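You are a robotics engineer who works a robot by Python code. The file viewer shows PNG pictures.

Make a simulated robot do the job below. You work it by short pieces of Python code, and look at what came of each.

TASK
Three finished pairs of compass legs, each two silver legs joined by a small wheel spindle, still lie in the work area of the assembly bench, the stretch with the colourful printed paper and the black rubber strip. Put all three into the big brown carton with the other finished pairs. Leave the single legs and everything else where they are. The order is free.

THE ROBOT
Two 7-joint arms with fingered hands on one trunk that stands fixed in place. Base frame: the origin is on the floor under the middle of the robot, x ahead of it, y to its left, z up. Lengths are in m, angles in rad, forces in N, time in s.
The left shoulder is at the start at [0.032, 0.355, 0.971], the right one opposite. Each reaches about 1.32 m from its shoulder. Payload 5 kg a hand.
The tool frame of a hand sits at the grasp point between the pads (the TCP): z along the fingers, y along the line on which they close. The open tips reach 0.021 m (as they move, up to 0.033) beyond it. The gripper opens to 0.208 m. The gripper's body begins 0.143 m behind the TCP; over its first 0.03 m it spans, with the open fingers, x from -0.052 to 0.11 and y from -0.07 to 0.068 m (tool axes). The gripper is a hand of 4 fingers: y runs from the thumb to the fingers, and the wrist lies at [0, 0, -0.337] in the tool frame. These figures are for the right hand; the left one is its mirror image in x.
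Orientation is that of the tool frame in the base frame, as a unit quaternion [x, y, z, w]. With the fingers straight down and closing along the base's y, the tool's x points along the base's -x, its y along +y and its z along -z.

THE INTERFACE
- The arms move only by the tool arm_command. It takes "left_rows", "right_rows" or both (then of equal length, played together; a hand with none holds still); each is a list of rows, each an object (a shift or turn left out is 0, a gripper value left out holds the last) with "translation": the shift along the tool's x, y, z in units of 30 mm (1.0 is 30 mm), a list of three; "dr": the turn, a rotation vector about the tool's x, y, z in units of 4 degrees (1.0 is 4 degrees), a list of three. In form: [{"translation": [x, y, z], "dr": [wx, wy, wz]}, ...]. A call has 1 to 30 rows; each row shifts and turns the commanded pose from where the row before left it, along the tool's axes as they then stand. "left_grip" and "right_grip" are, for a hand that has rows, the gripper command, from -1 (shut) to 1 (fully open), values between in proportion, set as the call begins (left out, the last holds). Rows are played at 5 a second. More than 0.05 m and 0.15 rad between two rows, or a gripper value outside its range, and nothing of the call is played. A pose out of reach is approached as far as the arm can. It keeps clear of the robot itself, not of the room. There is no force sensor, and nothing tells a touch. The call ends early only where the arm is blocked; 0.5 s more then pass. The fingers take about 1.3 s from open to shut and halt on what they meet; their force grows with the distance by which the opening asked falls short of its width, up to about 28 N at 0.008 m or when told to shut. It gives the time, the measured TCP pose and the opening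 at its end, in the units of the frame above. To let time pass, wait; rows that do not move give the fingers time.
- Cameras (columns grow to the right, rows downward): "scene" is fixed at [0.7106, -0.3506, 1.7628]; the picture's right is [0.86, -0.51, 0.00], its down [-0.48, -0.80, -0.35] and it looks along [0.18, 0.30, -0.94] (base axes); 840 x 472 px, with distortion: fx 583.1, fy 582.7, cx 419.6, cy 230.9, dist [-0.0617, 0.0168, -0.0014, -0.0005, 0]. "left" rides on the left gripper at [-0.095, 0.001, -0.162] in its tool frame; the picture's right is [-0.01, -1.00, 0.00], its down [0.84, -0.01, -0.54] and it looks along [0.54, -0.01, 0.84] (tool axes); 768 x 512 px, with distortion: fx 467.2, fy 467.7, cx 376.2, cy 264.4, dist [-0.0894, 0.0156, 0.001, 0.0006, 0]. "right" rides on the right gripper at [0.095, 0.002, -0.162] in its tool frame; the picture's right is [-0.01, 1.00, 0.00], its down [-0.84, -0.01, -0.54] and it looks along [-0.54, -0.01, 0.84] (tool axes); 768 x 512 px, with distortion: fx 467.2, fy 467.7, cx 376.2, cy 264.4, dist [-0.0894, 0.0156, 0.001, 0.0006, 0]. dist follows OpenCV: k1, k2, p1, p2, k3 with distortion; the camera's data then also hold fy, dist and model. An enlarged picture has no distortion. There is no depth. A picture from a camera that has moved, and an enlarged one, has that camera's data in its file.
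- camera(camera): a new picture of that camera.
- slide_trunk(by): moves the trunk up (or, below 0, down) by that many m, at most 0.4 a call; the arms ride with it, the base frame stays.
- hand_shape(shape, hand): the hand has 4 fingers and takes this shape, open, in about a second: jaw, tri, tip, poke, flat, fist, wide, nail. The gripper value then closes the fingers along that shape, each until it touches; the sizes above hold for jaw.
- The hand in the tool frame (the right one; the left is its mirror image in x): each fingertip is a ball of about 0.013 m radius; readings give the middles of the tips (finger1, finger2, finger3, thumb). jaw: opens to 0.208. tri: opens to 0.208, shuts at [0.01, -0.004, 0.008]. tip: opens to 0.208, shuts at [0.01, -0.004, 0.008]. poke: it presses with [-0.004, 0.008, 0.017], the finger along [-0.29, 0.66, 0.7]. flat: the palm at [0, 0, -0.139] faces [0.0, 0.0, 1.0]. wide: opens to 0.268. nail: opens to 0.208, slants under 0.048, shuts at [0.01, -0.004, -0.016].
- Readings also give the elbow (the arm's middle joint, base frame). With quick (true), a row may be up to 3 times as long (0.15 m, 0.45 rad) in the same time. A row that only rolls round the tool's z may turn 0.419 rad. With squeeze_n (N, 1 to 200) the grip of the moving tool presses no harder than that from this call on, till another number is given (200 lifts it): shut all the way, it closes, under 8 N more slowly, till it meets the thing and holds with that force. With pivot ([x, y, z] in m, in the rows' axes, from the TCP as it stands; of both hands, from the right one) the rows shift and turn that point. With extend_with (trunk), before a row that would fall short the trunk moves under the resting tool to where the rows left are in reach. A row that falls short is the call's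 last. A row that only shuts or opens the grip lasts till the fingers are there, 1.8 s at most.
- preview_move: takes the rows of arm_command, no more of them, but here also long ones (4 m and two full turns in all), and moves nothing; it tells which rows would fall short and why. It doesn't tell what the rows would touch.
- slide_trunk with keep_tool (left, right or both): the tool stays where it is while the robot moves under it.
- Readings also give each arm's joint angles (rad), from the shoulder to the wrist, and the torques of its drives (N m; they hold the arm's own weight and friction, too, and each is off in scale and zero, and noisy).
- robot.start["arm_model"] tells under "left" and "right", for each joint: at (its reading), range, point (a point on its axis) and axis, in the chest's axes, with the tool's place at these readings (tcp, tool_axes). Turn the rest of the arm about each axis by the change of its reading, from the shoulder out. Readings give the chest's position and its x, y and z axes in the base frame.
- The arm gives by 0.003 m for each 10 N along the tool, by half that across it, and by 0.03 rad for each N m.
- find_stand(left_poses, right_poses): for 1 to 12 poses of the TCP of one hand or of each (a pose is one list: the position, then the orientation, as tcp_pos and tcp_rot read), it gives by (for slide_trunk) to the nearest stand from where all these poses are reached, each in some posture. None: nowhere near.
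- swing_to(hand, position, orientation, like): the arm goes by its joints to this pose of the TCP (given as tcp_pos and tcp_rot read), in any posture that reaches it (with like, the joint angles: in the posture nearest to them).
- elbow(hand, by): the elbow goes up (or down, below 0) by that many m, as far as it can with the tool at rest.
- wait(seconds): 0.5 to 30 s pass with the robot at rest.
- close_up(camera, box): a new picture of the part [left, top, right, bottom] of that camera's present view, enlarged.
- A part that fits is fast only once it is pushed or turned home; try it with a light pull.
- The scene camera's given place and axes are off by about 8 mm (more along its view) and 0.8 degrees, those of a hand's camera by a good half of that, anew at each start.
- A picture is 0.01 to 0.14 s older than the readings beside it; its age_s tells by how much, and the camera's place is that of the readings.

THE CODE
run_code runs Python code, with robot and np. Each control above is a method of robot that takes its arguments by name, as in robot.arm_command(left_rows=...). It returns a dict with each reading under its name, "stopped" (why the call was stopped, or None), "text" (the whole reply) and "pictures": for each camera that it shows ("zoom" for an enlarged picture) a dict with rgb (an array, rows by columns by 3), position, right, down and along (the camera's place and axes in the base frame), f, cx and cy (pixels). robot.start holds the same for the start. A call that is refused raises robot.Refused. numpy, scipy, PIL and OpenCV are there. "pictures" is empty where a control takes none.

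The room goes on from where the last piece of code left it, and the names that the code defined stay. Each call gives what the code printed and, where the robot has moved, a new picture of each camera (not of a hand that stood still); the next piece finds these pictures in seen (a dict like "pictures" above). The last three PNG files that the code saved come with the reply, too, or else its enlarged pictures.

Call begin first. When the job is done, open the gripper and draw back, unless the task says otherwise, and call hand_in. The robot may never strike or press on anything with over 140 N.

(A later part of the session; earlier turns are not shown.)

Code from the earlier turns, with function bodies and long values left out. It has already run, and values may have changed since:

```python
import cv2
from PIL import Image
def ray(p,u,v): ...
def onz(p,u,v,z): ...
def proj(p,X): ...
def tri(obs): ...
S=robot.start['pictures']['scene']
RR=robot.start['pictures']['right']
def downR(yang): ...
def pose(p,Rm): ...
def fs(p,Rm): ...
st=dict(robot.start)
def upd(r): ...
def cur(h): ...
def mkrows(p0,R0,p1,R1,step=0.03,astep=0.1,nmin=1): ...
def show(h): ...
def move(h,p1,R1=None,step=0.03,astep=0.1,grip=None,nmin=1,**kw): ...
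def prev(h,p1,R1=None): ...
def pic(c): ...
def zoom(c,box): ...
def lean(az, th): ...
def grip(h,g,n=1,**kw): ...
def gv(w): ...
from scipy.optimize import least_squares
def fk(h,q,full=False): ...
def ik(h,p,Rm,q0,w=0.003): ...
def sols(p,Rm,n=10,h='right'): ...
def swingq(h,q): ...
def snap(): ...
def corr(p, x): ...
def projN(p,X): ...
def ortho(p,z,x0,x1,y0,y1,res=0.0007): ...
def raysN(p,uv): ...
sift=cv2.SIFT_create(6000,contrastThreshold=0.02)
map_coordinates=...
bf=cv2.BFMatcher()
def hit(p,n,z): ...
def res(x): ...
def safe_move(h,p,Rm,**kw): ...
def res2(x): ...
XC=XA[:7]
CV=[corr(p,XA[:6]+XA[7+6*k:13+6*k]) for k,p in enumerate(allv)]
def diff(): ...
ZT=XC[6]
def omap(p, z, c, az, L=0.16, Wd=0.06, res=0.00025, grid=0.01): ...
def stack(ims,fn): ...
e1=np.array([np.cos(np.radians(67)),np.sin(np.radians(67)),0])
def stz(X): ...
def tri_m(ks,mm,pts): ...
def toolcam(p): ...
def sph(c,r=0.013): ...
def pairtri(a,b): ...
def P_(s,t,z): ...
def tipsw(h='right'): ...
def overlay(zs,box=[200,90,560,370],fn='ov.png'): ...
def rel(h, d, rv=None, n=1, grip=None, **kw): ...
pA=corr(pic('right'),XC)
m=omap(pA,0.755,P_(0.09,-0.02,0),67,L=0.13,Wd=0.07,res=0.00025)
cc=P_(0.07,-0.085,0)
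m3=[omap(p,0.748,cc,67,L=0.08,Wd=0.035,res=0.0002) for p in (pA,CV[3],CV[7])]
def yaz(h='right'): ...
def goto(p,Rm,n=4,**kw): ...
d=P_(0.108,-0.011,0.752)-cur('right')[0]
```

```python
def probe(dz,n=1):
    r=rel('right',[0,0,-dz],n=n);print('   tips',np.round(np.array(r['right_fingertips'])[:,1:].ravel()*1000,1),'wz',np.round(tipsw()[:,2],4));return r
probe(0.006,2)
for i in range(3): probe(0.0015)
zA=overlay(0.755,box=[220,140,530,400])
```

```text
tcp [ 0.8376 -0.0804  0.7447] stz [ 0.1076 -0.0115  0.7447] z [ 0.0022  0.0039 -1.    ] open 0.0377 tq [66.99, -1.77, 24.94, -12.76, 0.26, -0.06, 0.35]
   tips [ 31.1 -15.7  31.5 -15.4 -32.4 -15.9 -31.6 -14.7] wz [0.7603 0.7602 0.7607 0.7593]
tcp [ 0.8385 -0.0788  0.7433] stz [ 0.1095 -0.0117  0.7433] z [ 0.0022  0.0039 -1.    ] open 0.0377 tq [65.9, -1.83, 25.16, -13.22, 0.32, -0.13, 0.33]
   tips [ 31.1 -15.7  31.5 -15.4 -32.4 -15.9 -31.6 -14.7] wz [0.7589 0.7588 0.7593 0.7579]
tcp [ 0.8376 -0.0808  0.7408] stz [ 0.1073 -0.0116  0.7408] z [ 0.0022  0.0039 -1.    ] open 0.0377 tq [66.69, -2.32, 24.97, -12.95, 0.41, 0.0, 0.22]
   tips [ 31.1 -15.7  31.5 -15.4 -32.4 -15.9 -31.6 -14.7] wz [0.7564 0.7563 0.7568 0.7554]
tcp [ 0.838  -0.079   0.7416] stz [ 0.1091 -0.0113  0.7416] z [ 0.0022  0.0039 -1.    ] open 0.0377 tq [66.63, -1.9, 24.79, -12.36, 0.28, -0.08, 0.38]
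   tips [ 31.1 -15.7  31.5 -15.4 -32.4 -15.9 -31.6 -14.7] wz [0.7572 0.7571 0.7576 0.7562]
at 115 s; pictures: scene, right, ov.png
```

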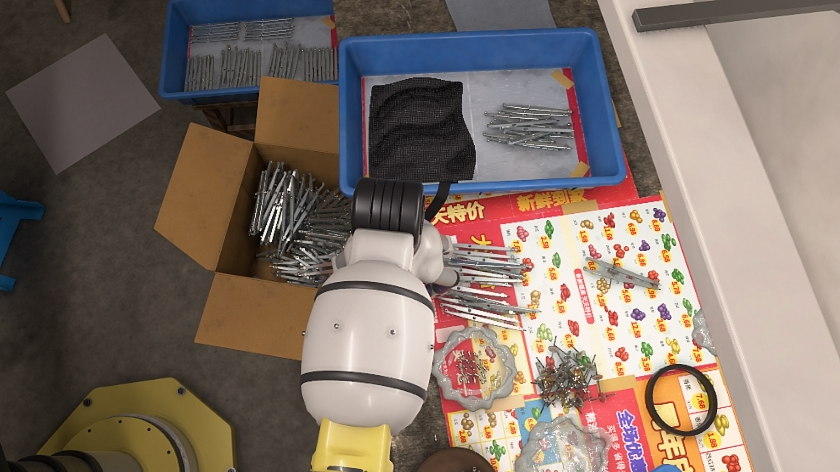

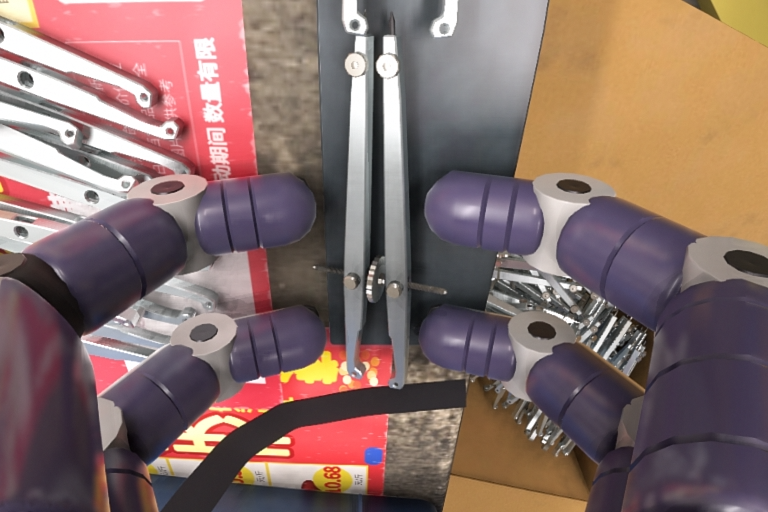

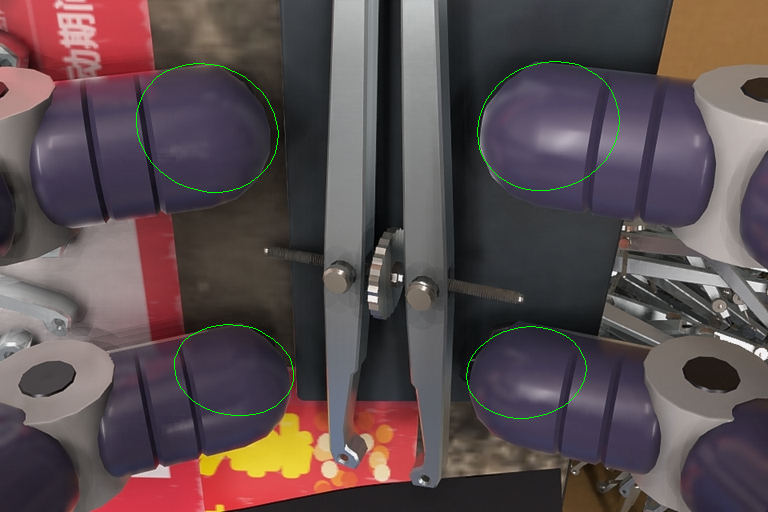

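```python
base=np.array(st['right_fingertips']);tq0=st['right_joint torques'][0]
for i in range(5):
    r=probe(0.001)
    if np.abs(np.array(r['right_fingertips'])-base).max()>1e-4 or abs(r['right_joint torques'][0]-tq0)>2.5:break
zA=overlay(0.755,box=[220,140,530,400])
```

```text
tcp [ 0.8379 -0.0797  0.7401] stz [ 0.1084 -0.0115  0.7401] z [ 0.0022  0.0039 -1.    ] open 0.0377 tq [66.97, -2.72, 24.64, -13.02, 0.3, 0.03, 0.25]
   tips [ 31.1 -15.7  31.5 -15.4 -32.4 -15.9 -31.6 -14.7] wz [0.7557 0.7556 0.7561 0.7547]
tcp [ 0.8379 -0.0797  0.74  ] stz [ 0.1084 -0.0115  0.74  ] z [ 0.0022  0.0039 -1.    ] open 0.0377 tq [65.12, -3.24, 23.96, -13.12, 0.23, -0.11, 0.3]
   tips [ 31.1 -15.7  31.5 -15.4 -32.4 -15.9 -31.6 -14.7] wz [0.7556 0.7555 0.756  0.7546]
tcp [ 0.8377 -0.0796  0.7396] stz [ 0.1084 -0.0112  0.7396] z [ 0.0022  0.0039 -1.    ] open 0.0378 tq [63.71, -3.36, 23.53, -12.78, 0.2, -0.15, 0.18]
   tips [ 31.4 -16.1  31.5 -15.4 -32.4 -15.9 -31.6 -14.7] wz [0.7556 0.7551 0.7556 0.7542]
at 116 s; pictures: scene, ov.png
```

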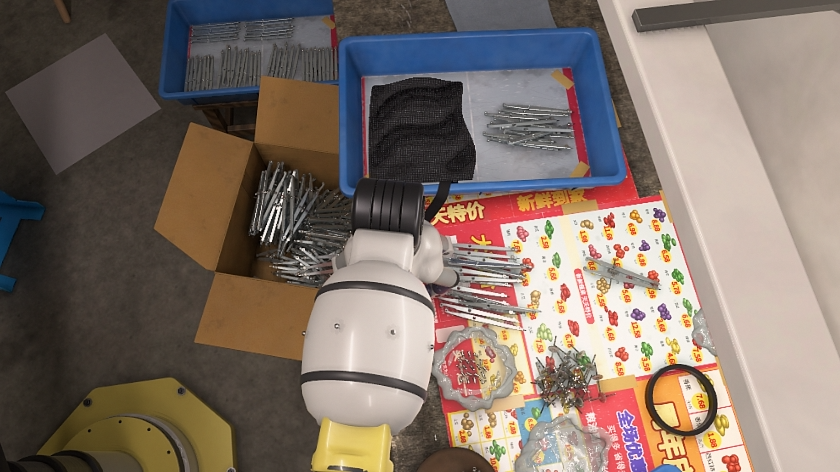

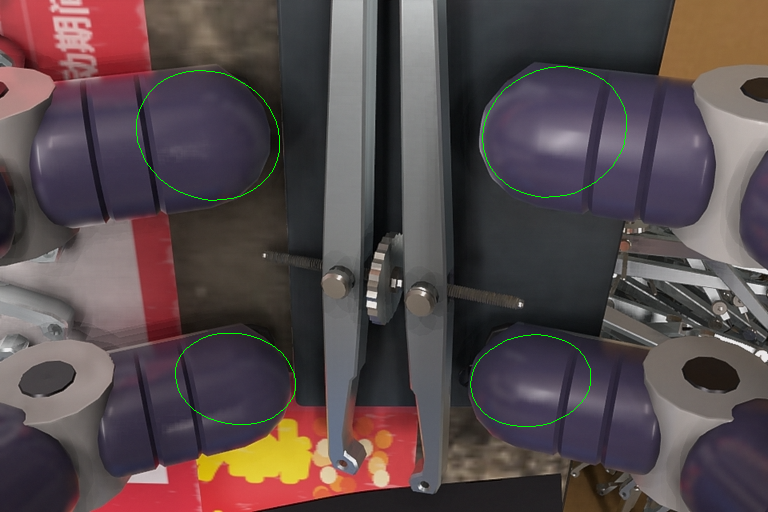

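```python
rel('right',[0,0,0.0006])
r=grip('right',-1,n=1,squeeze_n=5);r=upd(robot.wait(seconds=1.0));print(r['right_opening'],r['right_fingertips'],r['right_joint torques'])
zA=overlay(0.755,box=[220,140,530,400])
```

```text
tcp [ 0.8377 -0.0796  0.7396] stz [ 0.1084 -0.0112  0.7396] z [-0.0006  0.0044 -1.    ] open 0.0378 tq [63.71, -2.99, 23.59, -12.86, 0.19, -0.16, 0.26]
open 0.0281 [[0.0287, 0.0222, -0.0155], [-0.0293, 0.0234, -0.0155], [-0.0287, -0.0296, -0.0162], [0.0288, -0.0298, -0.0146]] None
0.0233 [[0.0289, 0.0179, -0.0169], [-0.0292, 0.0192, -0.0154], [-0.0296, -0.0275, -0.0155], [0.0291, -0.0251, -0.0165]] [65.32, -2.71, 23.63, -12.29, 0.2, 0.26, 0.34]
at 118 s; pictures: scene, right, ov.png
```

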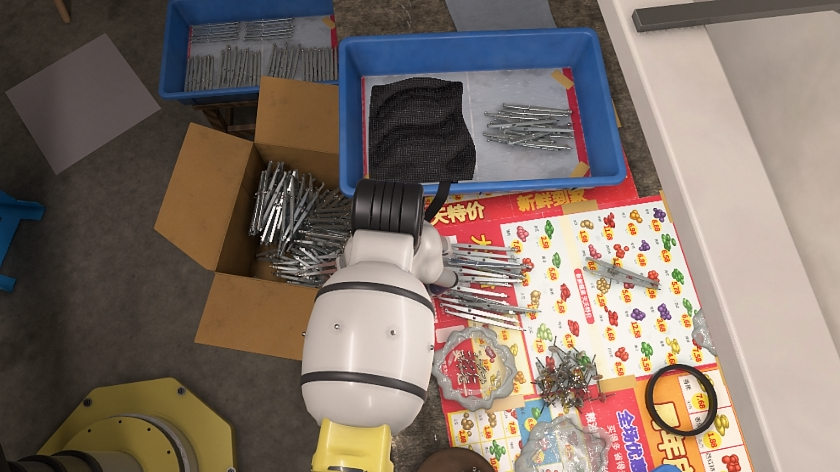

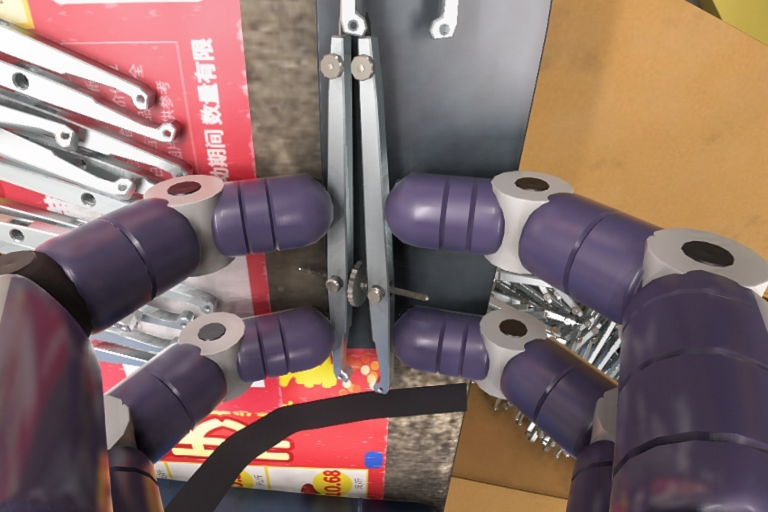

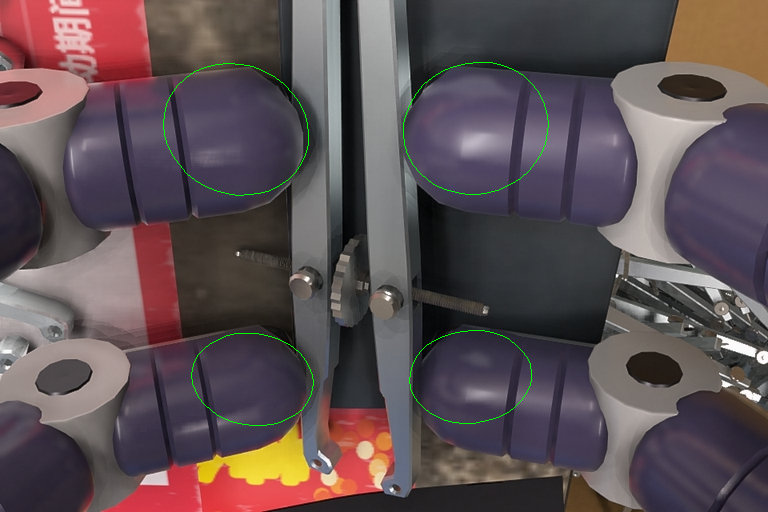

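```python
rel('right',[0,0,0.003],n=2);r=upd(robot.wait(seconds=0.5));print(r['right_opening'],r['right_fingertips'])
rel('right',0.009*e1+np.array([0,0,0.001]),n=3);r=upd(robot.wait(seconds=1.0));print(r['right_opening'],r['right_fingertips'])
zA=overlay(0.755,box=[220,140,530,400])
```

```text
tcp [ 0.8384 -0.0791  0.7431] stz [ 0.1091 -0.0117  0.7431] z [ 0.0066  0.0045 -1.    ] open 0.0217 tq [65.21, -3.18, 24.23, -12.35, 0.48, 0.09, 0.35]
0.0213 [[0.0285, 0.0173, -0.0168], [-0.029, 0.0188, -0.0162], [-0.0285, -0.0272, -0.0165], [0.0291, -0.0251, -0.0165]]
tcp [ 0.8408 -0.0725  0.743 ] stz [ 0.1162 -0.0113  0.743 ] z [ 0.0016  0.0011 -1.    ] open 0.0212 tq [65.16, -2.24, 23.74, -11.98, 0.37, -0.52, 0.29]
0.021 [[0.0285, 0.0173, -0.0168], [-0.029, 0.0188, -0.0162], [-0.0285, -0.0272, -0.0165], [0.0291, -0.0251, -0.0165]]
at 122 s; pictures: scene, right, ov.png
```

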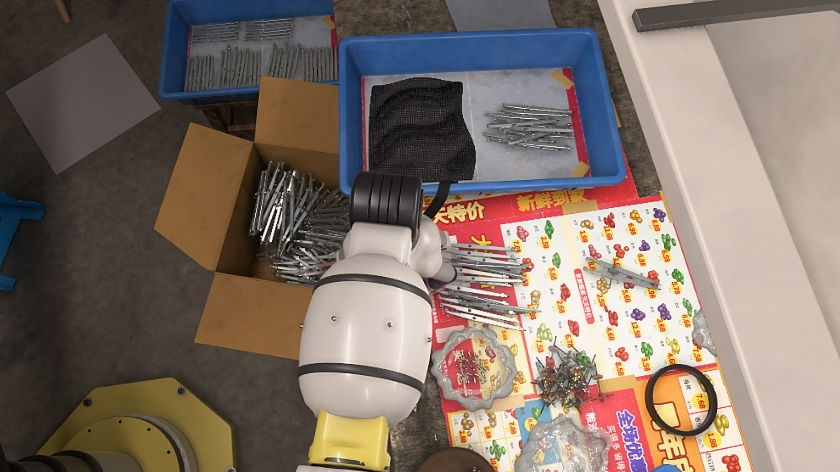

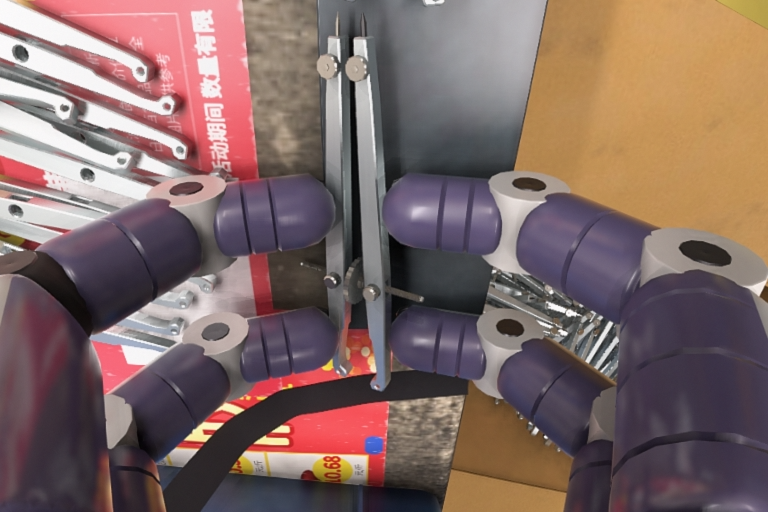

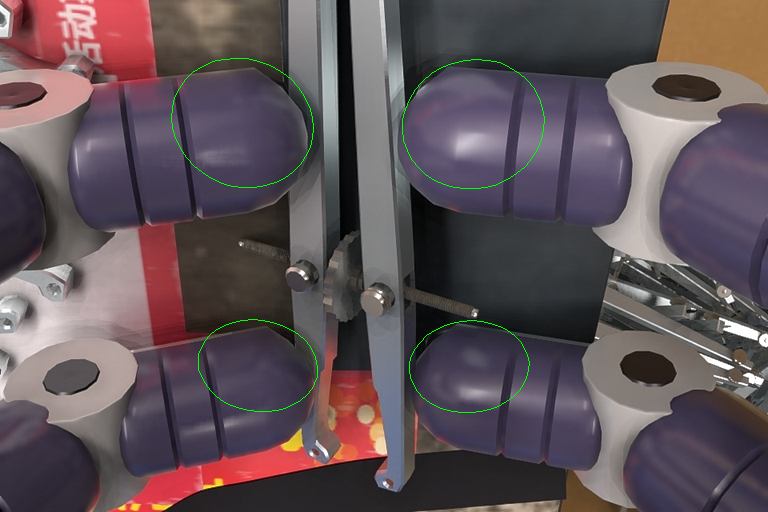

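```python
rel('right',[0,0,0.02],n=4);r=upd(robot.wait(seconds=0.5));print(r['right_opening'],r['right_fingertips'])
z1=zoom('right',[220,140,530,400])
r=upd(robot.wait(seconds=4));print(r['right_opening'],r['right_fingertips'])
z2=zoom('right',[220,140,530,400])
```

```text
tcp [ 0.841  -0.0702  0.7623] stz [ 0.1183 -0.0106  0.7623] z [ 0.0022  0.0039 -1.    ] open 0.016 tq [66.46, -2.5, 23.9, -12.87, 0.26, 0.09, 0.33]
0.0093 [[0.0292, 0.0099, -0.0176], [-0.0294, 0.0123, -0.0168], [-0.0288, -0.0198, -0.0169], [0.0289, -0.0189, -0.0168]]
0.0078 [[0.0292, 0.0099, -0.0176], [-0.0293, 0.0107, -0.0175], [-0.0288, -0.0198, -0.0169], [0.0291, -0.0183, -0.0158]]
at 128 s; pictures: scene, right, 191_zoom.png, 193_zoom.png
```

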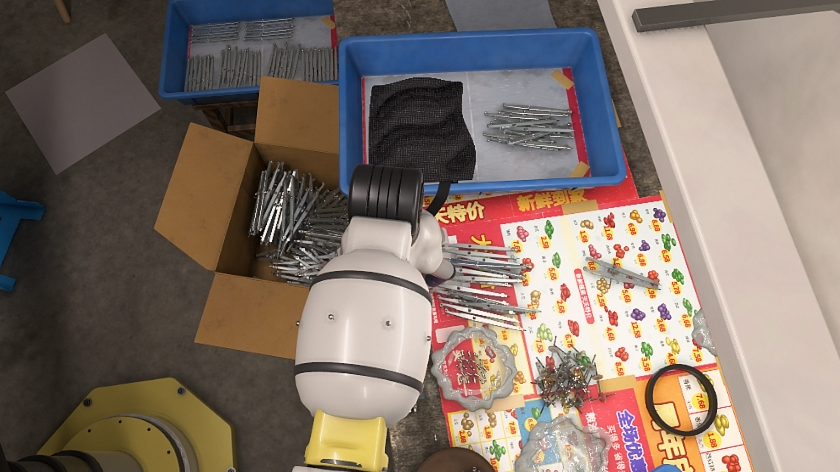

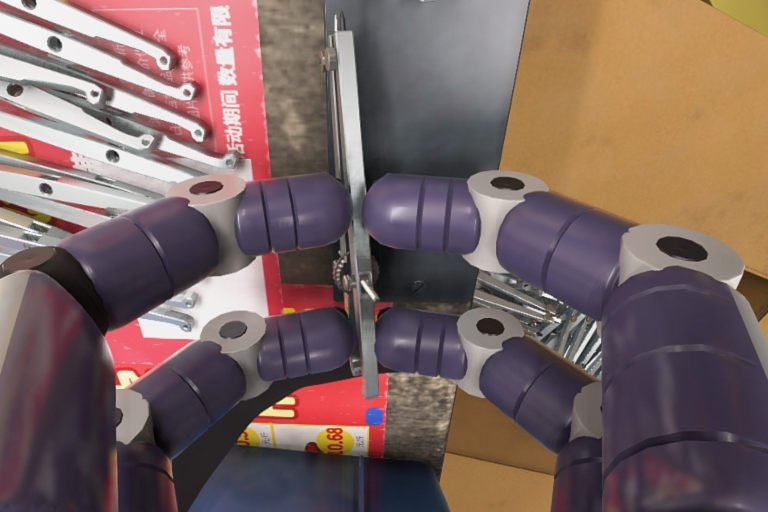

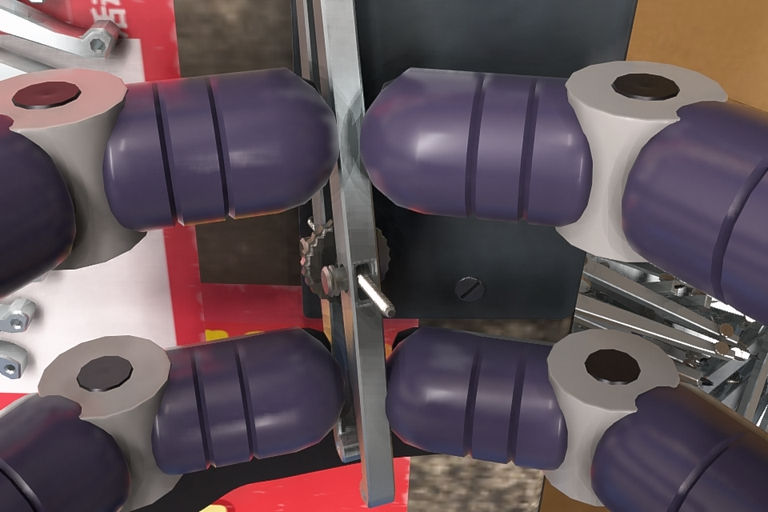

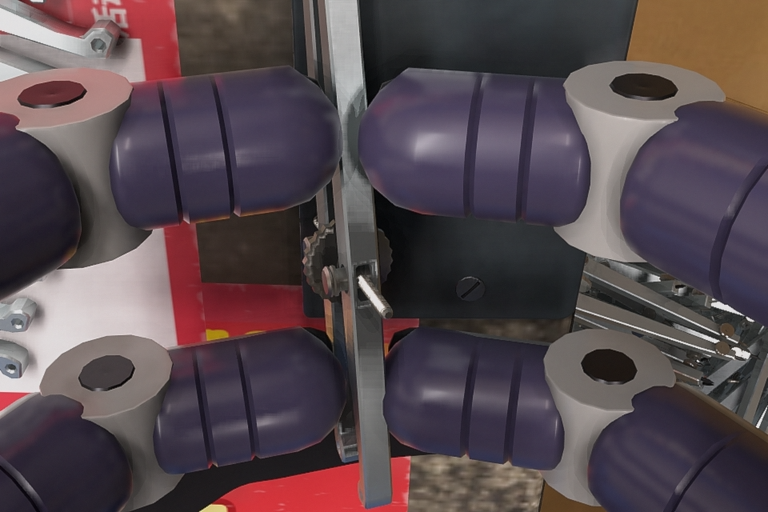

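```python
rel('right',[0,0,0.015],n=3,squeeze_n=8);r=upd(robot.wait(seconds=2));print(r['right_opening'],r['right_fingertips'])
z1=zoom('right',[220,140,530,400])
pl=pic('left');u,v=proj(pl,cur('right')[0]);print(u,v)
z2=zoom('left',[u-60,v-45,u+60,v+35])
```

```text
tcp [ 0.8418 -0.0709  0.7769] stz [ 0.118  -0.0116  0.7769] z [ 0.0005  0.0028 -1.    ] open 0.0045 tq [67.49, -2.17, 24.64, -12.82, 0.33, 0.02, 0.35]
0.0045 [[0.0295, 0.0079, -0.0187], [-0.0293, 0.0092, -0.0178], [-0.0293, -0.0176, -0.0159], [0.0283, -0.0163, -0.0171]]
438.034411878769 423.65054304935575
at 131 s; pictures: scene, right, 197_zoom.png, 199_zoom.png
```

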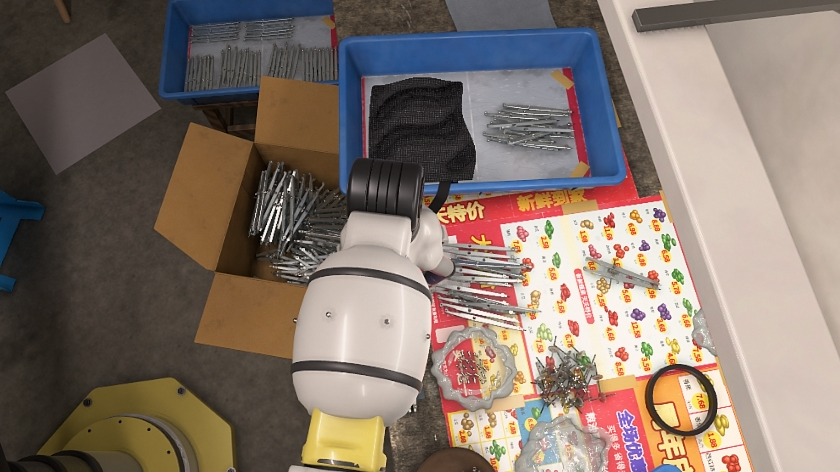

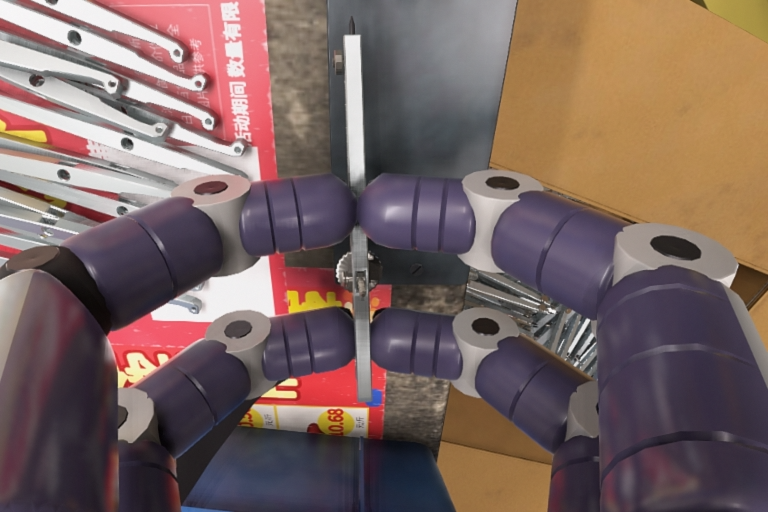

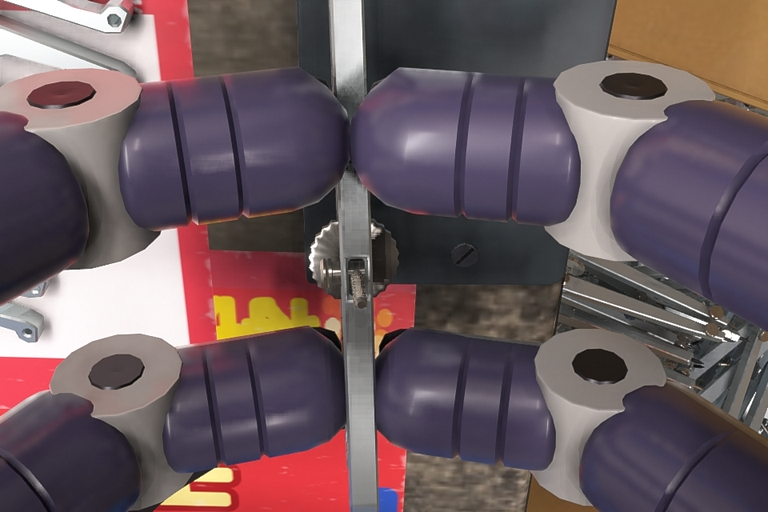

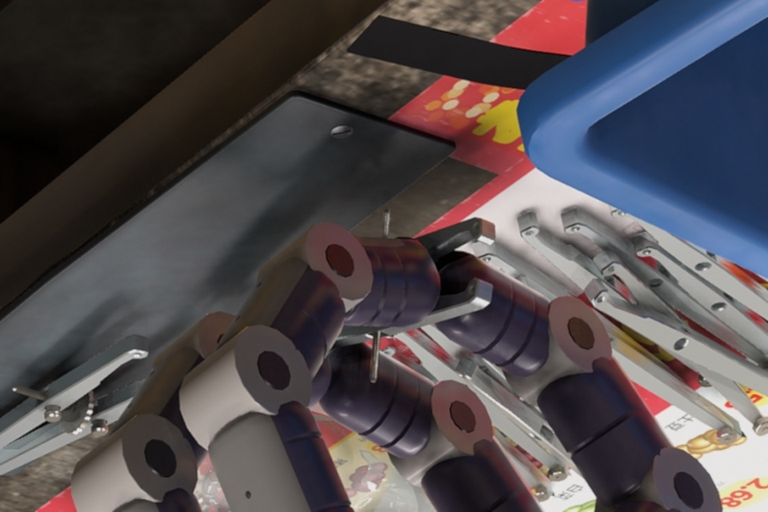

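```python
def feats(p):
    im,u,v=ortho(p,ZT,0.68,1.36,-0.58,0.04,res=0.001)
    k,d=sift.detectAndCompute(cv2.cvtColor(cv2.GaussianBlur(im,(0,0),1.0),cv2.COLOR_RGB2GRAY),None)
    xy=np.array([a.pt for a in k])
    uv=np.c_[map_coordinates(u,[xy[:,1],xy[:,0]],order=1),map_coordinates(v,[xy[:,1],xy[:,0]],order=1)]
    return xy,uv,d
fs_=feats(S);Pw=[];uvs=[]
for k in [0,2,3,4,7,12]:
    f=feats(CV[k]);m=[a for a,b in bf.knnMatch(fs_[2],f[2],k=2) if a.distance<0.7*b.distance]
    a=np.array([x.queryIdx for x in m]);b=np.array([x.trainIdx for x in m])
    H,inl=cv2.findHomography(fs_[0][a],f[0][b],cv2.RANSAC,1.5);inl=inl.ravel()>0
    Pw.append(hit(CV[k],raysN(CV[k],f[1][b[inl]]),ZT));uvs.append(fs_[1][a[inl]])
Pw=np.vstack(Pw);uvs=np.vstack(uvs);print(len(Pw))
def rs(x):
    u,v=projN(corr(S,x),Pw);return np.r_[(u-uvs[:,0])/3,(v-uvs[:,1])/3,x[:3]/0.008,x[3:]/0.014]
s=least_squares(rs,np.zeros(6),loss='soft_l1',x_scale=0.01);XS=s.x;SC=corr(S,XS);print(XS,np.sqrt(np.mean(s.fun**2))*3)
pA2=CV[0]
print('strap on rim',tri([(SC,445,182),(CV[0],287,487),(CV[1],995-768,490),(CV[8],1140-768,395)]))
print('corner3',tri([(CV[5],1054-768,1376-1024),(corr(RR,XC),601,216)]))
print('near corner',tri([(SC,217,271),(CV[5],1211-768,1440-1024)]))
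print('far corner',tri([(SC,254,143),(CV[1],1299-768,474),(CV[6],539,480)]))
print('flap r',tri([(SC,366,371),(CV[6],453,155),(CV[0],455,158),(CV[5],1186-768,1232-1024)]))
print('flap l',tri([(SC,194,342),(CV[5],1301-768,1413-1024)]))
for z in (0.83,0.85): print([np.round(onz(SC,u,v,z),3) for u,v in[(339,40),(339,185),(348,198),(625,180)]])
```

```text
2650
[ 0.0026 -0.0029  0.001   0.0116  0.0099  0.0207] 0.20871604125676316
strap on rim (array([0.9914, 0.0116, 0.8325]), [0.0052, 0.0067, 0.0032, 0.0015])
corner3 (array([ 0.782 , -0.0668,  0.7363]), [0.0555, 0.0555])
near corner (array([0.5465, 0.1737, 0.6083]), [0.0055, 0.0055])
far corner (array([0.7534, 0.3955, 0.6301]), [0.0023, 0.0134, 0.0124])
flap r (array([ 0.7118, -0.1626,  0.6245]), [0.0042, 0.006, 0.0065, 0.0166])
flap l (array([0.4494, 0.0635, 0.618 ]), [0.0001, 0.0001])
[array([0.991, 0.384, 0.83 ]), array([0.835, 0.106, 0.83 ]), array([0.836, 0.075, 0.83 ]), array([ 1.273, -0.158,  0.83 ])]
[array([0.985, 0.368, 0.85 ]), array([0.832, 0.096, 0.85 ]), array([0.833, 0.066, 0.85 ]), array([ 1.261, -0.162,  0.85 ])]
at 131 s; pictures: none, as the robot has not moved
```

```python
P,Rm=cur('right')
move('right',[P[0]-0.01,P[1]-0.01,0.84],Rm,step=0.012)
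RB=lean(40,8)*downR(155)
r=safe_move('right',[0.735,0.03,0.85],RB,step=0.015);print(st['right_opening'])
upd(robot.wait(seconds=0.5));h1=corr(pic('right'),XC);Image.fromarray(h1['rgb']).save('h1.png')
r=safe_move('right',[0.725,0.17,0.80],RB,step=0.015);print(st['right_opening'])
upd(robot.wait(seconds=0.5));h2=corr(pic('right'),XC)
prev('right',[0.73,0.2,0.58],RB)
```

```text
right t 132.3 p [ 0.8315 -0.0809  0.8407] yaz 159.1 z [ 0.0022  0.0039 -1.    ] open 0.0045 elbow [0.5057, -0.4227, 1.1509] q [1.99, 0.204, -1.806, 1.127, -1.175, 1.587, 1.248] stopped None
right t 134.7 p [0.7341 0.0302 0.8501] yaz 154.8 z [ 0.1042  0.0852 -0.9909] open 0.004 elbow [0.4917, -0.4234, 1.1881] q [2.068, 0.202, -1.78, 1.445, -1.182, 1.405, 1.627] stopped None
0.004
right t 137.6 p [0.7244 0.1708 0.8001] yaz 154.8 z [ 0.1097  0.0841 -0.9904] open 0.0039 elbow [0.5039, -0.2904, 1.1616] q [2.007, -0.054, -1.798, 1.253, -1.201, 1.356, 1.688] stopped None
0.0039
every row is in reach
right fingertips at the last pose, as now bent (base frame): [[0.711, 0.175, 0.593], [0.734, 0.227, 0.599], [0.758, 0.216, 0.6], [0.733, 0.164, 0.592]]
at 138 s; pictures: scene, right, h1.png
```

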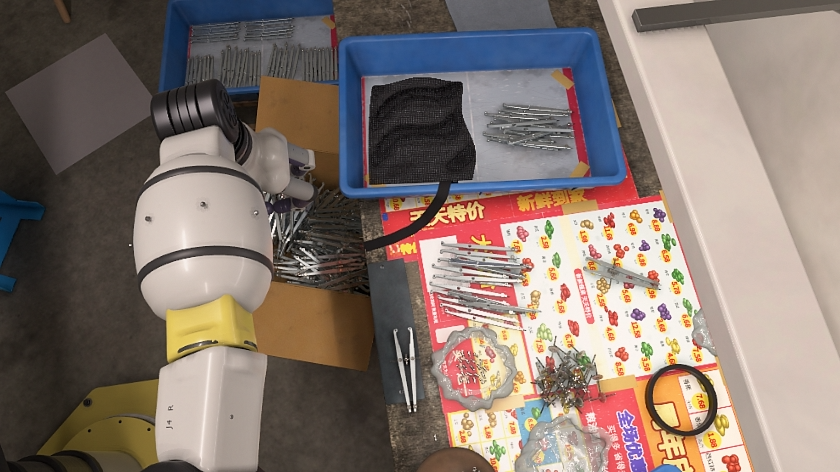

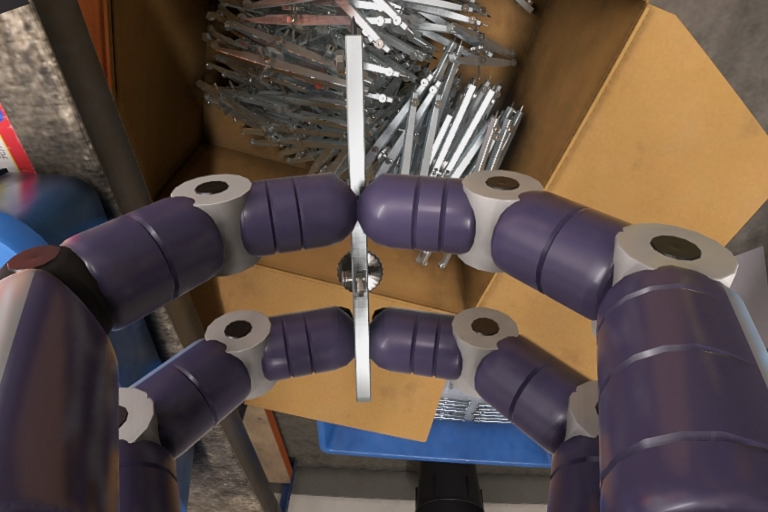

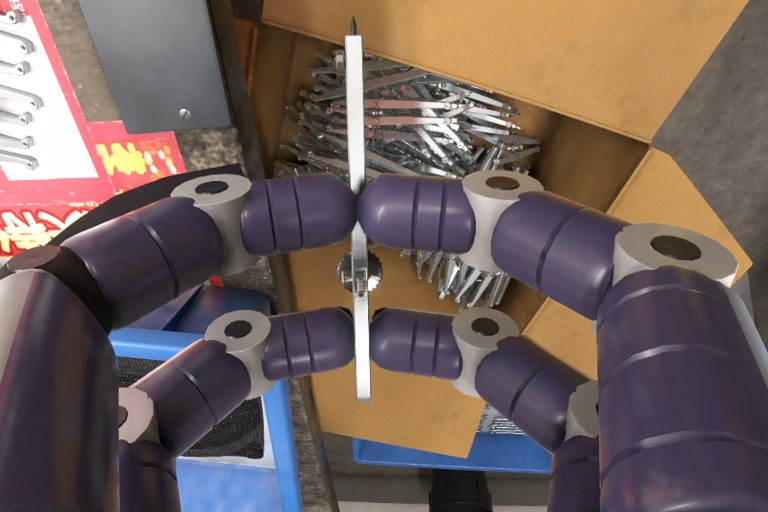

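```python
hs=[]
for p in ([0.74,0.13,0.76],[0.70,0.145,0.76],[0.69,0.11,0.76]):
    move('right',p,RB,step=0.012);upd(robot.wait(seconds=0.5));hs.append(corr(pic('right'),XC))
fm=np.ones((512,768),np.float32);fm[165:,:]=0;fm[:,335:370]=0
def sweep(ps,masks,x0=0.58,x1=0.92,y0=0.03,y1=0.37,zs=np.arange(0.36,0.64,0.003),res=0.001,win=6):
    best=None;sc=[]
    for z in zs:
        G=[];Ms=[]
        for p,mk in zip(ps,masks):
            im,u,v=ortho(p,z,x0,x1,y0,y1,res);g=np.log(cv2.cvtColor(im,cv2.COLOR_RGB2GRAY).astype(np.float32)+20)
            g=g-cv2.GaussianBlur(g,(0,0),3);G.append(g);Ms.append(cv2.remap(mk,u.astype(np.float32),v.astype(np.float32),cv2.INTER_NEAREST))
        num=0;den=0
        for i in range(len(ps)):
            for j in range(i):
                m=Ms[i]*Ms[j];B=lambda a:cv2.GaussianBlur(a*m,(0,0),win)
                w=cv2.GaussianBlur(m,(0,0),win);num=num+w*B(G[i]*G[j])/np.sqrt(B(G[i]**2)*B(G[j]**2)+1e-6);den=den+w
        sc.append(num/(den+0.3))
    sc=np.array(sc);return zs[sc.argmax(0)],sc.max(0)
H,Q=sweep(hs+[h2],[fm]*4)
Hm=np.where(Q>0.5,H,np.nan)
print('x:   ',' '.join('%5.2f'%(0.58+0.02*i) for i in range(1,16)))
for j in range(1,17):
    print('%5.2f'%(0.37-0.02*j),' '.join('%5.0f'%(1000*np.nanmedian(Hm[j*20-8:j*20+8,i*20-8:i*20+8])) if np.isfinite(Hm[j*20-8:j*20+8,i*20-8:i*20+8]).sum()>30 else '    .' for i in range(1,16)))
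```

```text
right t 139.5 p [0.7415 0.1292 0.759 ] yaz 154.8 z [ 0.1131  0.0934 -0.9892] open 0.0039 elbow [0.515, -0.3313, 1.1444] q [1.969, 0.023, -1.831, 1.325, -1.241, 1.304, 1.677] stopped None
right t 141.2 p [0.6993 0.1439 0.7604] yaz 154.6 z [ 0.1076  0.0873 -0.9904] open 0.0038 elbow [0.506, -0.3233, 1.1536] q [1.991, 0.014, -1.822, 1.403, -1.239, 1.299, 1.763] stopped None
right t 142.7 p [0.6907 0.1111 0.7607] yaz 154.8 z [ 0.1121  0.0951 -0.9891] open 0.0038 elbow [0.5095, -0.3654, 1.1596] q [2.004, 0.091, -1.826, 1.506, -1.255, 1.274, 1.787] stopped None
x:     0.60  0.62  0.64  0.66  0.68  0.70  0.72  0.74  0.76  0.78  0.80  0.82  0.84  0.86  0.88
 0.35     .     .     .     .     .     .     .     .     .     .     .     .     .     .     .
 0.33     .     .     .     .     .     .     .     .     .     .     .     .     .     .     .
 0.31     .     .     .     .     .     .     .     .     .     .     .     .     .     .     .
 0.29     .   387     .     .     .     .     .     .     .     .     .     .     .     .     .
 0.27     .   495   498   501     .     .     .     .     .     .     .     .     .     .     .
 0.25     .   420   453   510   513   507     .     .     .     .     .     .     .     .     .
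 0.23   609   423   441   513   513   516   531     .     .     .     .     .     .     .     .
 0.21   411     .   450     .   507   531   534   531     .     .     .     .     .     .     .
 0.19   417     .   462   462   510   444   534   552     .     .     .     .     .     .     .
 0.17     .     .   450   456   453   447   546   543   564     .     .   531   525     .     .
 0.15   606     .   450   453   456     .     .     .   555   558     .   531   525     .   492
 0.13   606   603     .     .     .     .   552     .     .   552   558     .     .     .     .
 0.11     .     .     .     .     .     .     .   549     .     .   528   558     .     .     .
 0.09     .     .     .     .     .     .   555   552   543     .   525   522     .     .     .
 0.07     .     .     .     .     .     .     .   549   540   534   522   519     .     .     .
 0.05     .     .     .     .     .     .     .     .     .     .   522     .     .     .   612
at 143 s; pictures: scene, right
```

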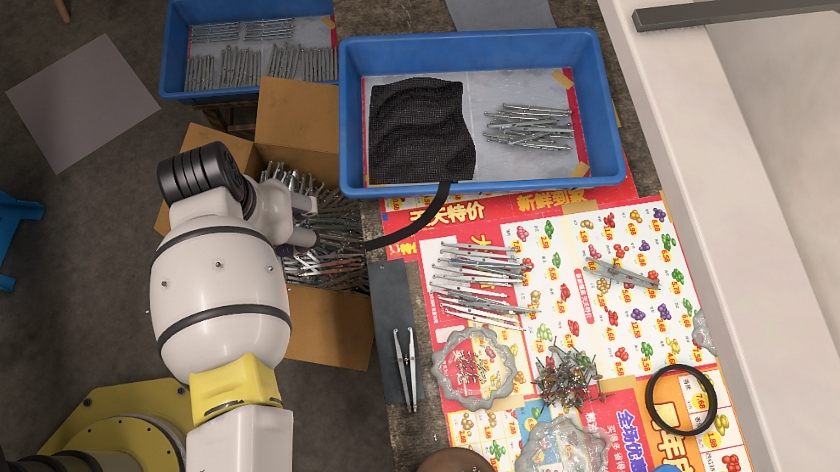

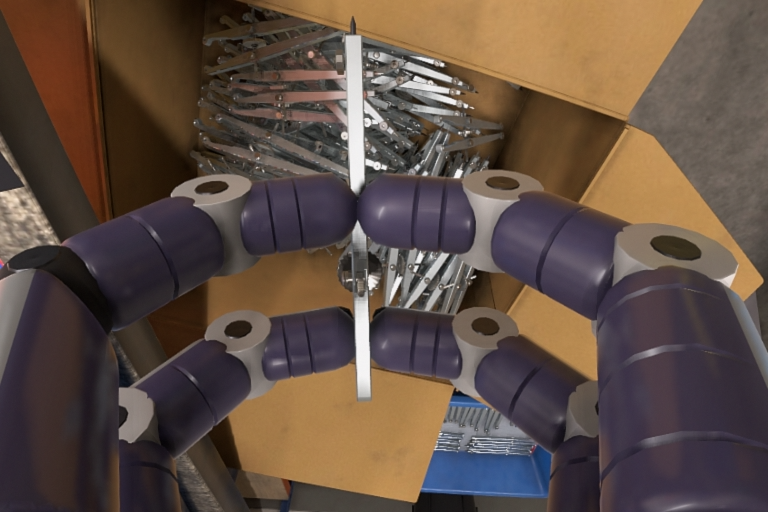

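```python
hs2=[]
for p in ([0.72,0.21,0.76],[0.76,0.20,0.76],[0.745,0.24,0.76]):
    if safe_move('right',p,RB,step=0.012) is None: break
    upd(robot.wait(seconds=0.5));hs2.append(corr(pic('right'),XC))
H,Q=sweep(hs2+[h2],[fm]*(len(hs2)+1));Hm2=np.where(Q>0.5,H,np.nan)
Hc=np.where(np.isfinite(Hm2),Hm2,Hm)
print('x:   ',' '.join('%5.2f'%(0.58+0.02*i) for i in range(1,16)))
for j in range(1,17):
    print('%5.2f'%(0.37-0.02*j),' '.join('%5.0f'%(1000*np.nanmedian(Hc[j*20-8:j*20+8,i*20-8:i*20+8])) if np.isfinite(Hc[j*20-8:j*20+8,i*20-8:i*20+8]).sum()>30 else '    .' for i in range(1,16)))
```

```text
right t 145.4 p [0.7188 0.2079 0.7593] yaz 154.8 z [ 0.1037  0.0896 -0.9906] open 0.0038 elbow [0.5076, -0.2574, 1.1362] q [1.955, -0.124, -1.805, 1.201, -1.23, 1.332, 1.709] stopped None
right t 147.1 p [0.7609 0.2008 0.7603] yaz 154.9 z [ 0.1053  0.0909 -0.9903] open 0.0038 elbow [0.5086, -0.2472, 1.1244] q [1.927, -0.14, -1.806, 1.084, -1.229, 1.356, 1.613] stopped None
right t 148.8 p [0.745  0.2397 0.7603] yaz 154.6 z [ 0.1104  0.0867 -0.9901] open 0.0036 elbow [0.5015, -0.214, 1.1179] q [1.927, -0.213, -1.801, 1.03, -1.229, 1.365, 1.634] stopped None
x:     0.60  0.62  0.64  0.66  0.68  0.70  0.72  0.74  0.76  0.78  0.80  0.82  0.84  0.86  0.88
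 0.35     .     .     .     .     .     .     .     .     .     .     .     .     .     .     .
 0.33     .     .     .   504   516     .     .     .     .     .     .     .     .     .     .
 0.31     .     .   495   516   522     .     .     .     .     .     .     .     .     .     .
 0.29     .   609   510   522   543   543   543   540     .     .     .     .     .     .     .
 0.27   609   615   615   534   549   537   531   540   552     .     .     .   471     .   459
 0.25   615   615   507   510   525   525   528   546   543   534     .     .     .   483   450
 0.23   615   426   441   516   516   525   537   540   534   525     .     .     .     .   450
 0.21   414     .   453     .   507   537   540   537   531     .     .   513   504   492     .
 0.19   417     .   462   462   516   438   534   549     .     .     .   522   522     .     .
 0.17     .     .   450   456   453   447   491   543   564     .     .   528   522     .     .
 0.15   606     .   450   453   456     .     .     .   555   558     .   531   522   492   486
 0.13   606   603     .     .     .     .   552     .     .   558   555   552     .     .     .
 0.11     .     .     .     .     .     .     .   549     .     .   528   555   549     .     .
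 0.09     .     .     .     .     .     .   555   552   543     .   525   522     .     .     .
 0.07     .     .     .     .     .     .     .   549   540   534   522   519     .     .     .
 0.05     .     .     .     .     .     .     .     .     .     .   522     .     .     .   612
at 149 s; pictures: scene, right
```

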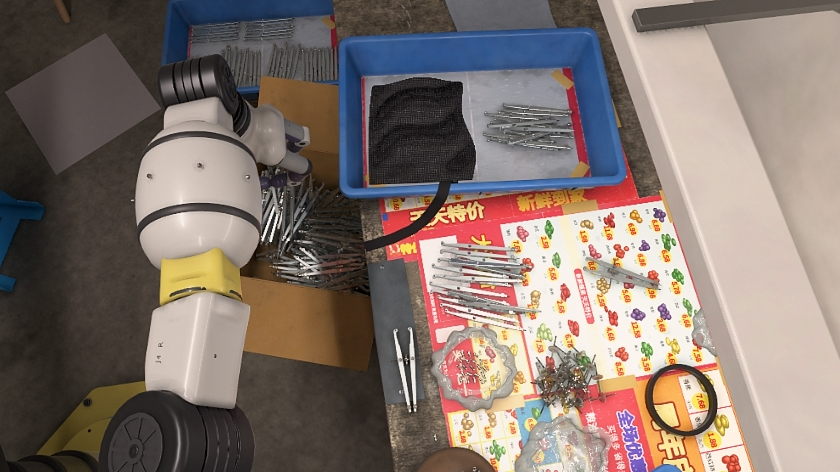

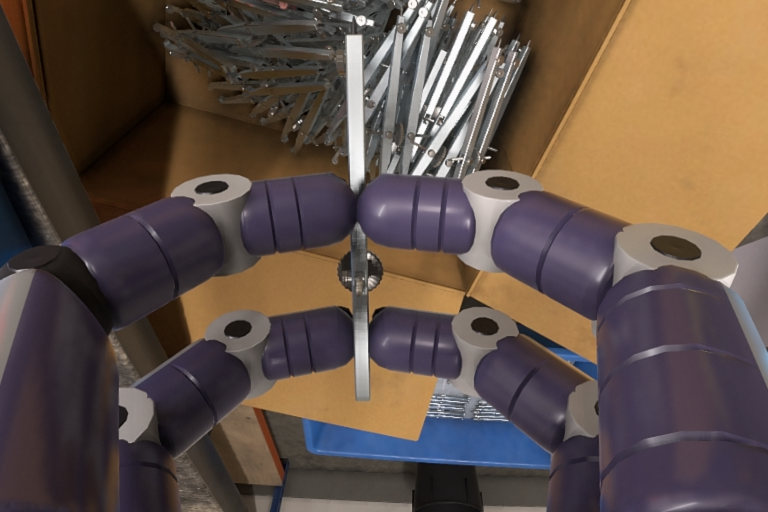

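```python
RB2=lean(40,5)*downR(155)
safe_move('right',[0.742,0.215,0.65],RB2,step=0.015)
safe_move('right',[0.742,0.215,0.585],RB2,step=0.01);upd(robot.wait(seconds=0.5))
pl=pic('left');u,v=proj(pl,cur('right')[0]);print(u,v)
z2=zoom('left',[u-100,v-75,u+100,v+60])
```

```text
right t 151.4 p [0.7407 0.2155 0.6497] yaz 155.1 z [ 0.062   0.0515 -0.9968] open 0.0036 elbow [0.512, -0.217, 1.0709] q [1.833, -0.201, -1.894, 1.061, -1.239, 1.295, 1.634] stopped None
right t 153.3 p [0.7408 0.2147 0.587 ] yaz 155.0 z [ 0.0616  0.0559 -0.9965] open 0.0035 elbow [0.5198, -0.2181, 1.0307] q [1.763, -0.208, -1.936, 1.056, -1.281, 1.232, 1.641] stopped None
413.99969781832755 247.20612621408478
at 154 s; pictures: scene, right, 241_zoom.png
```

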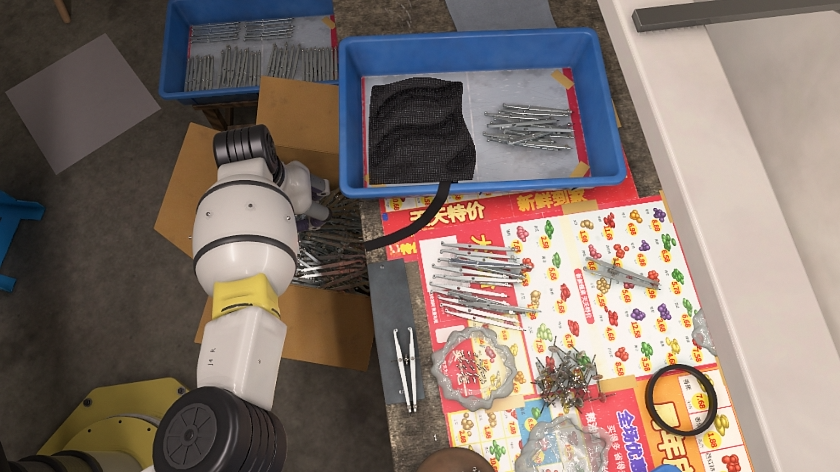

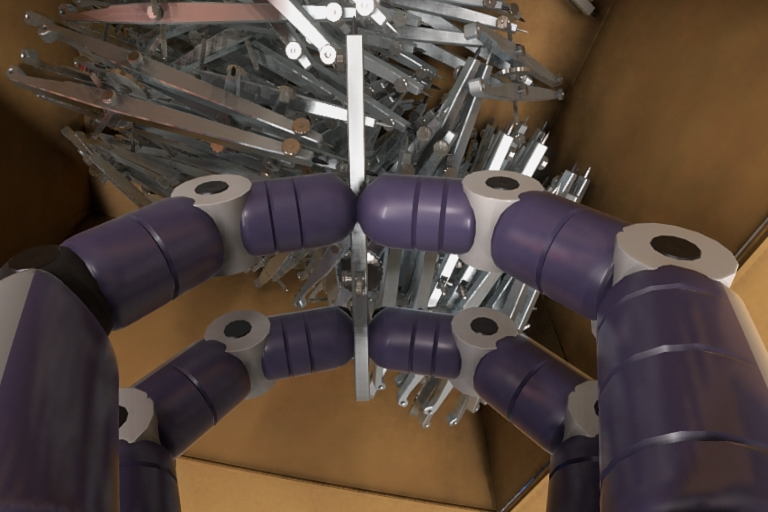

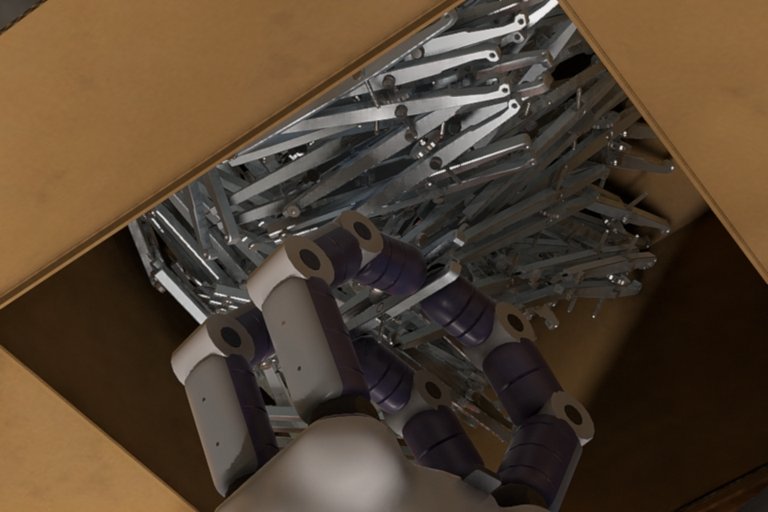

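```python
def lower_until(zmin,dz=0.004):
    base=np.array(st['right_fingertips']);tq=[st['right_joint torques'][0]]
    while cur('right')[0][2]-dz>zmin-0.001:
        r=rel('right',[0,0,-dz]);f=np.array(r['right_fingertips'])
        if np.abs(f-base).max()>0.0015 or r['stopped'] or (len(tq)>1 and r['right_joint torques'][0]<np.mean(tq[1:])-3):print('touch?',f-base);break
        tq.append(r['right_joint torques'][0])
lower_until(0.563)
z1=zoom('right',[200,0,540,420])
```

```text
tcp [0.7431 0.2142 0.5813] stz [0.3419 0.1906 0.5813] z [ 0.0627  0.0542 -0.9966] open 0.0036 tq [61.37, 0.24, 22.73, -11.98, 0.07, -0.44, 0.35]
tcp [0.7415 0.2143 0.5772] stz [0.3414 0.1922 0.5772] z [ 0.0633  0.0569 -0.9964] open 0.0036 tq [61.72, -0.23, 23.59, -12.0, 0.09, -0.52, 0.38]
tcp [0.7418 0.2141 0.5745] stz [0.3413 0.1918 0.5745] z [ 0.0616  0.0559 -0.9965] open 0.0036 tq [60.9, -1.16, 22.48, -12.8, 0.22, -0.36, 0.26]
tcp [0.7424 0.2148 0.5703] stz [0.3422 0.1915 0.5703] z [ 0.061   0.0531 -0.9967] open 0.0035 tq [61.29, -0.75, 22.38, -11.93, 0.12, -0.52, 0.37]
tcp [0.7427 0.2145 0.5664] stz [0.342  0.1911 0.5664] z [ 0.061   0.0531 -0.9967] open 0.0035 tq [60.63, -1.43, 21.96, -12.39, 0.16, -0.41, 0.3]
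touch? [[ 0.      0.      0.    ]
 [ 0.      0.      0.    ]
 [ 0.      0.      0.    ]
 [-0.0007  0.0013 -0.0024]]
at 158 s; pictures: scene, right, 248_zoom.png
```

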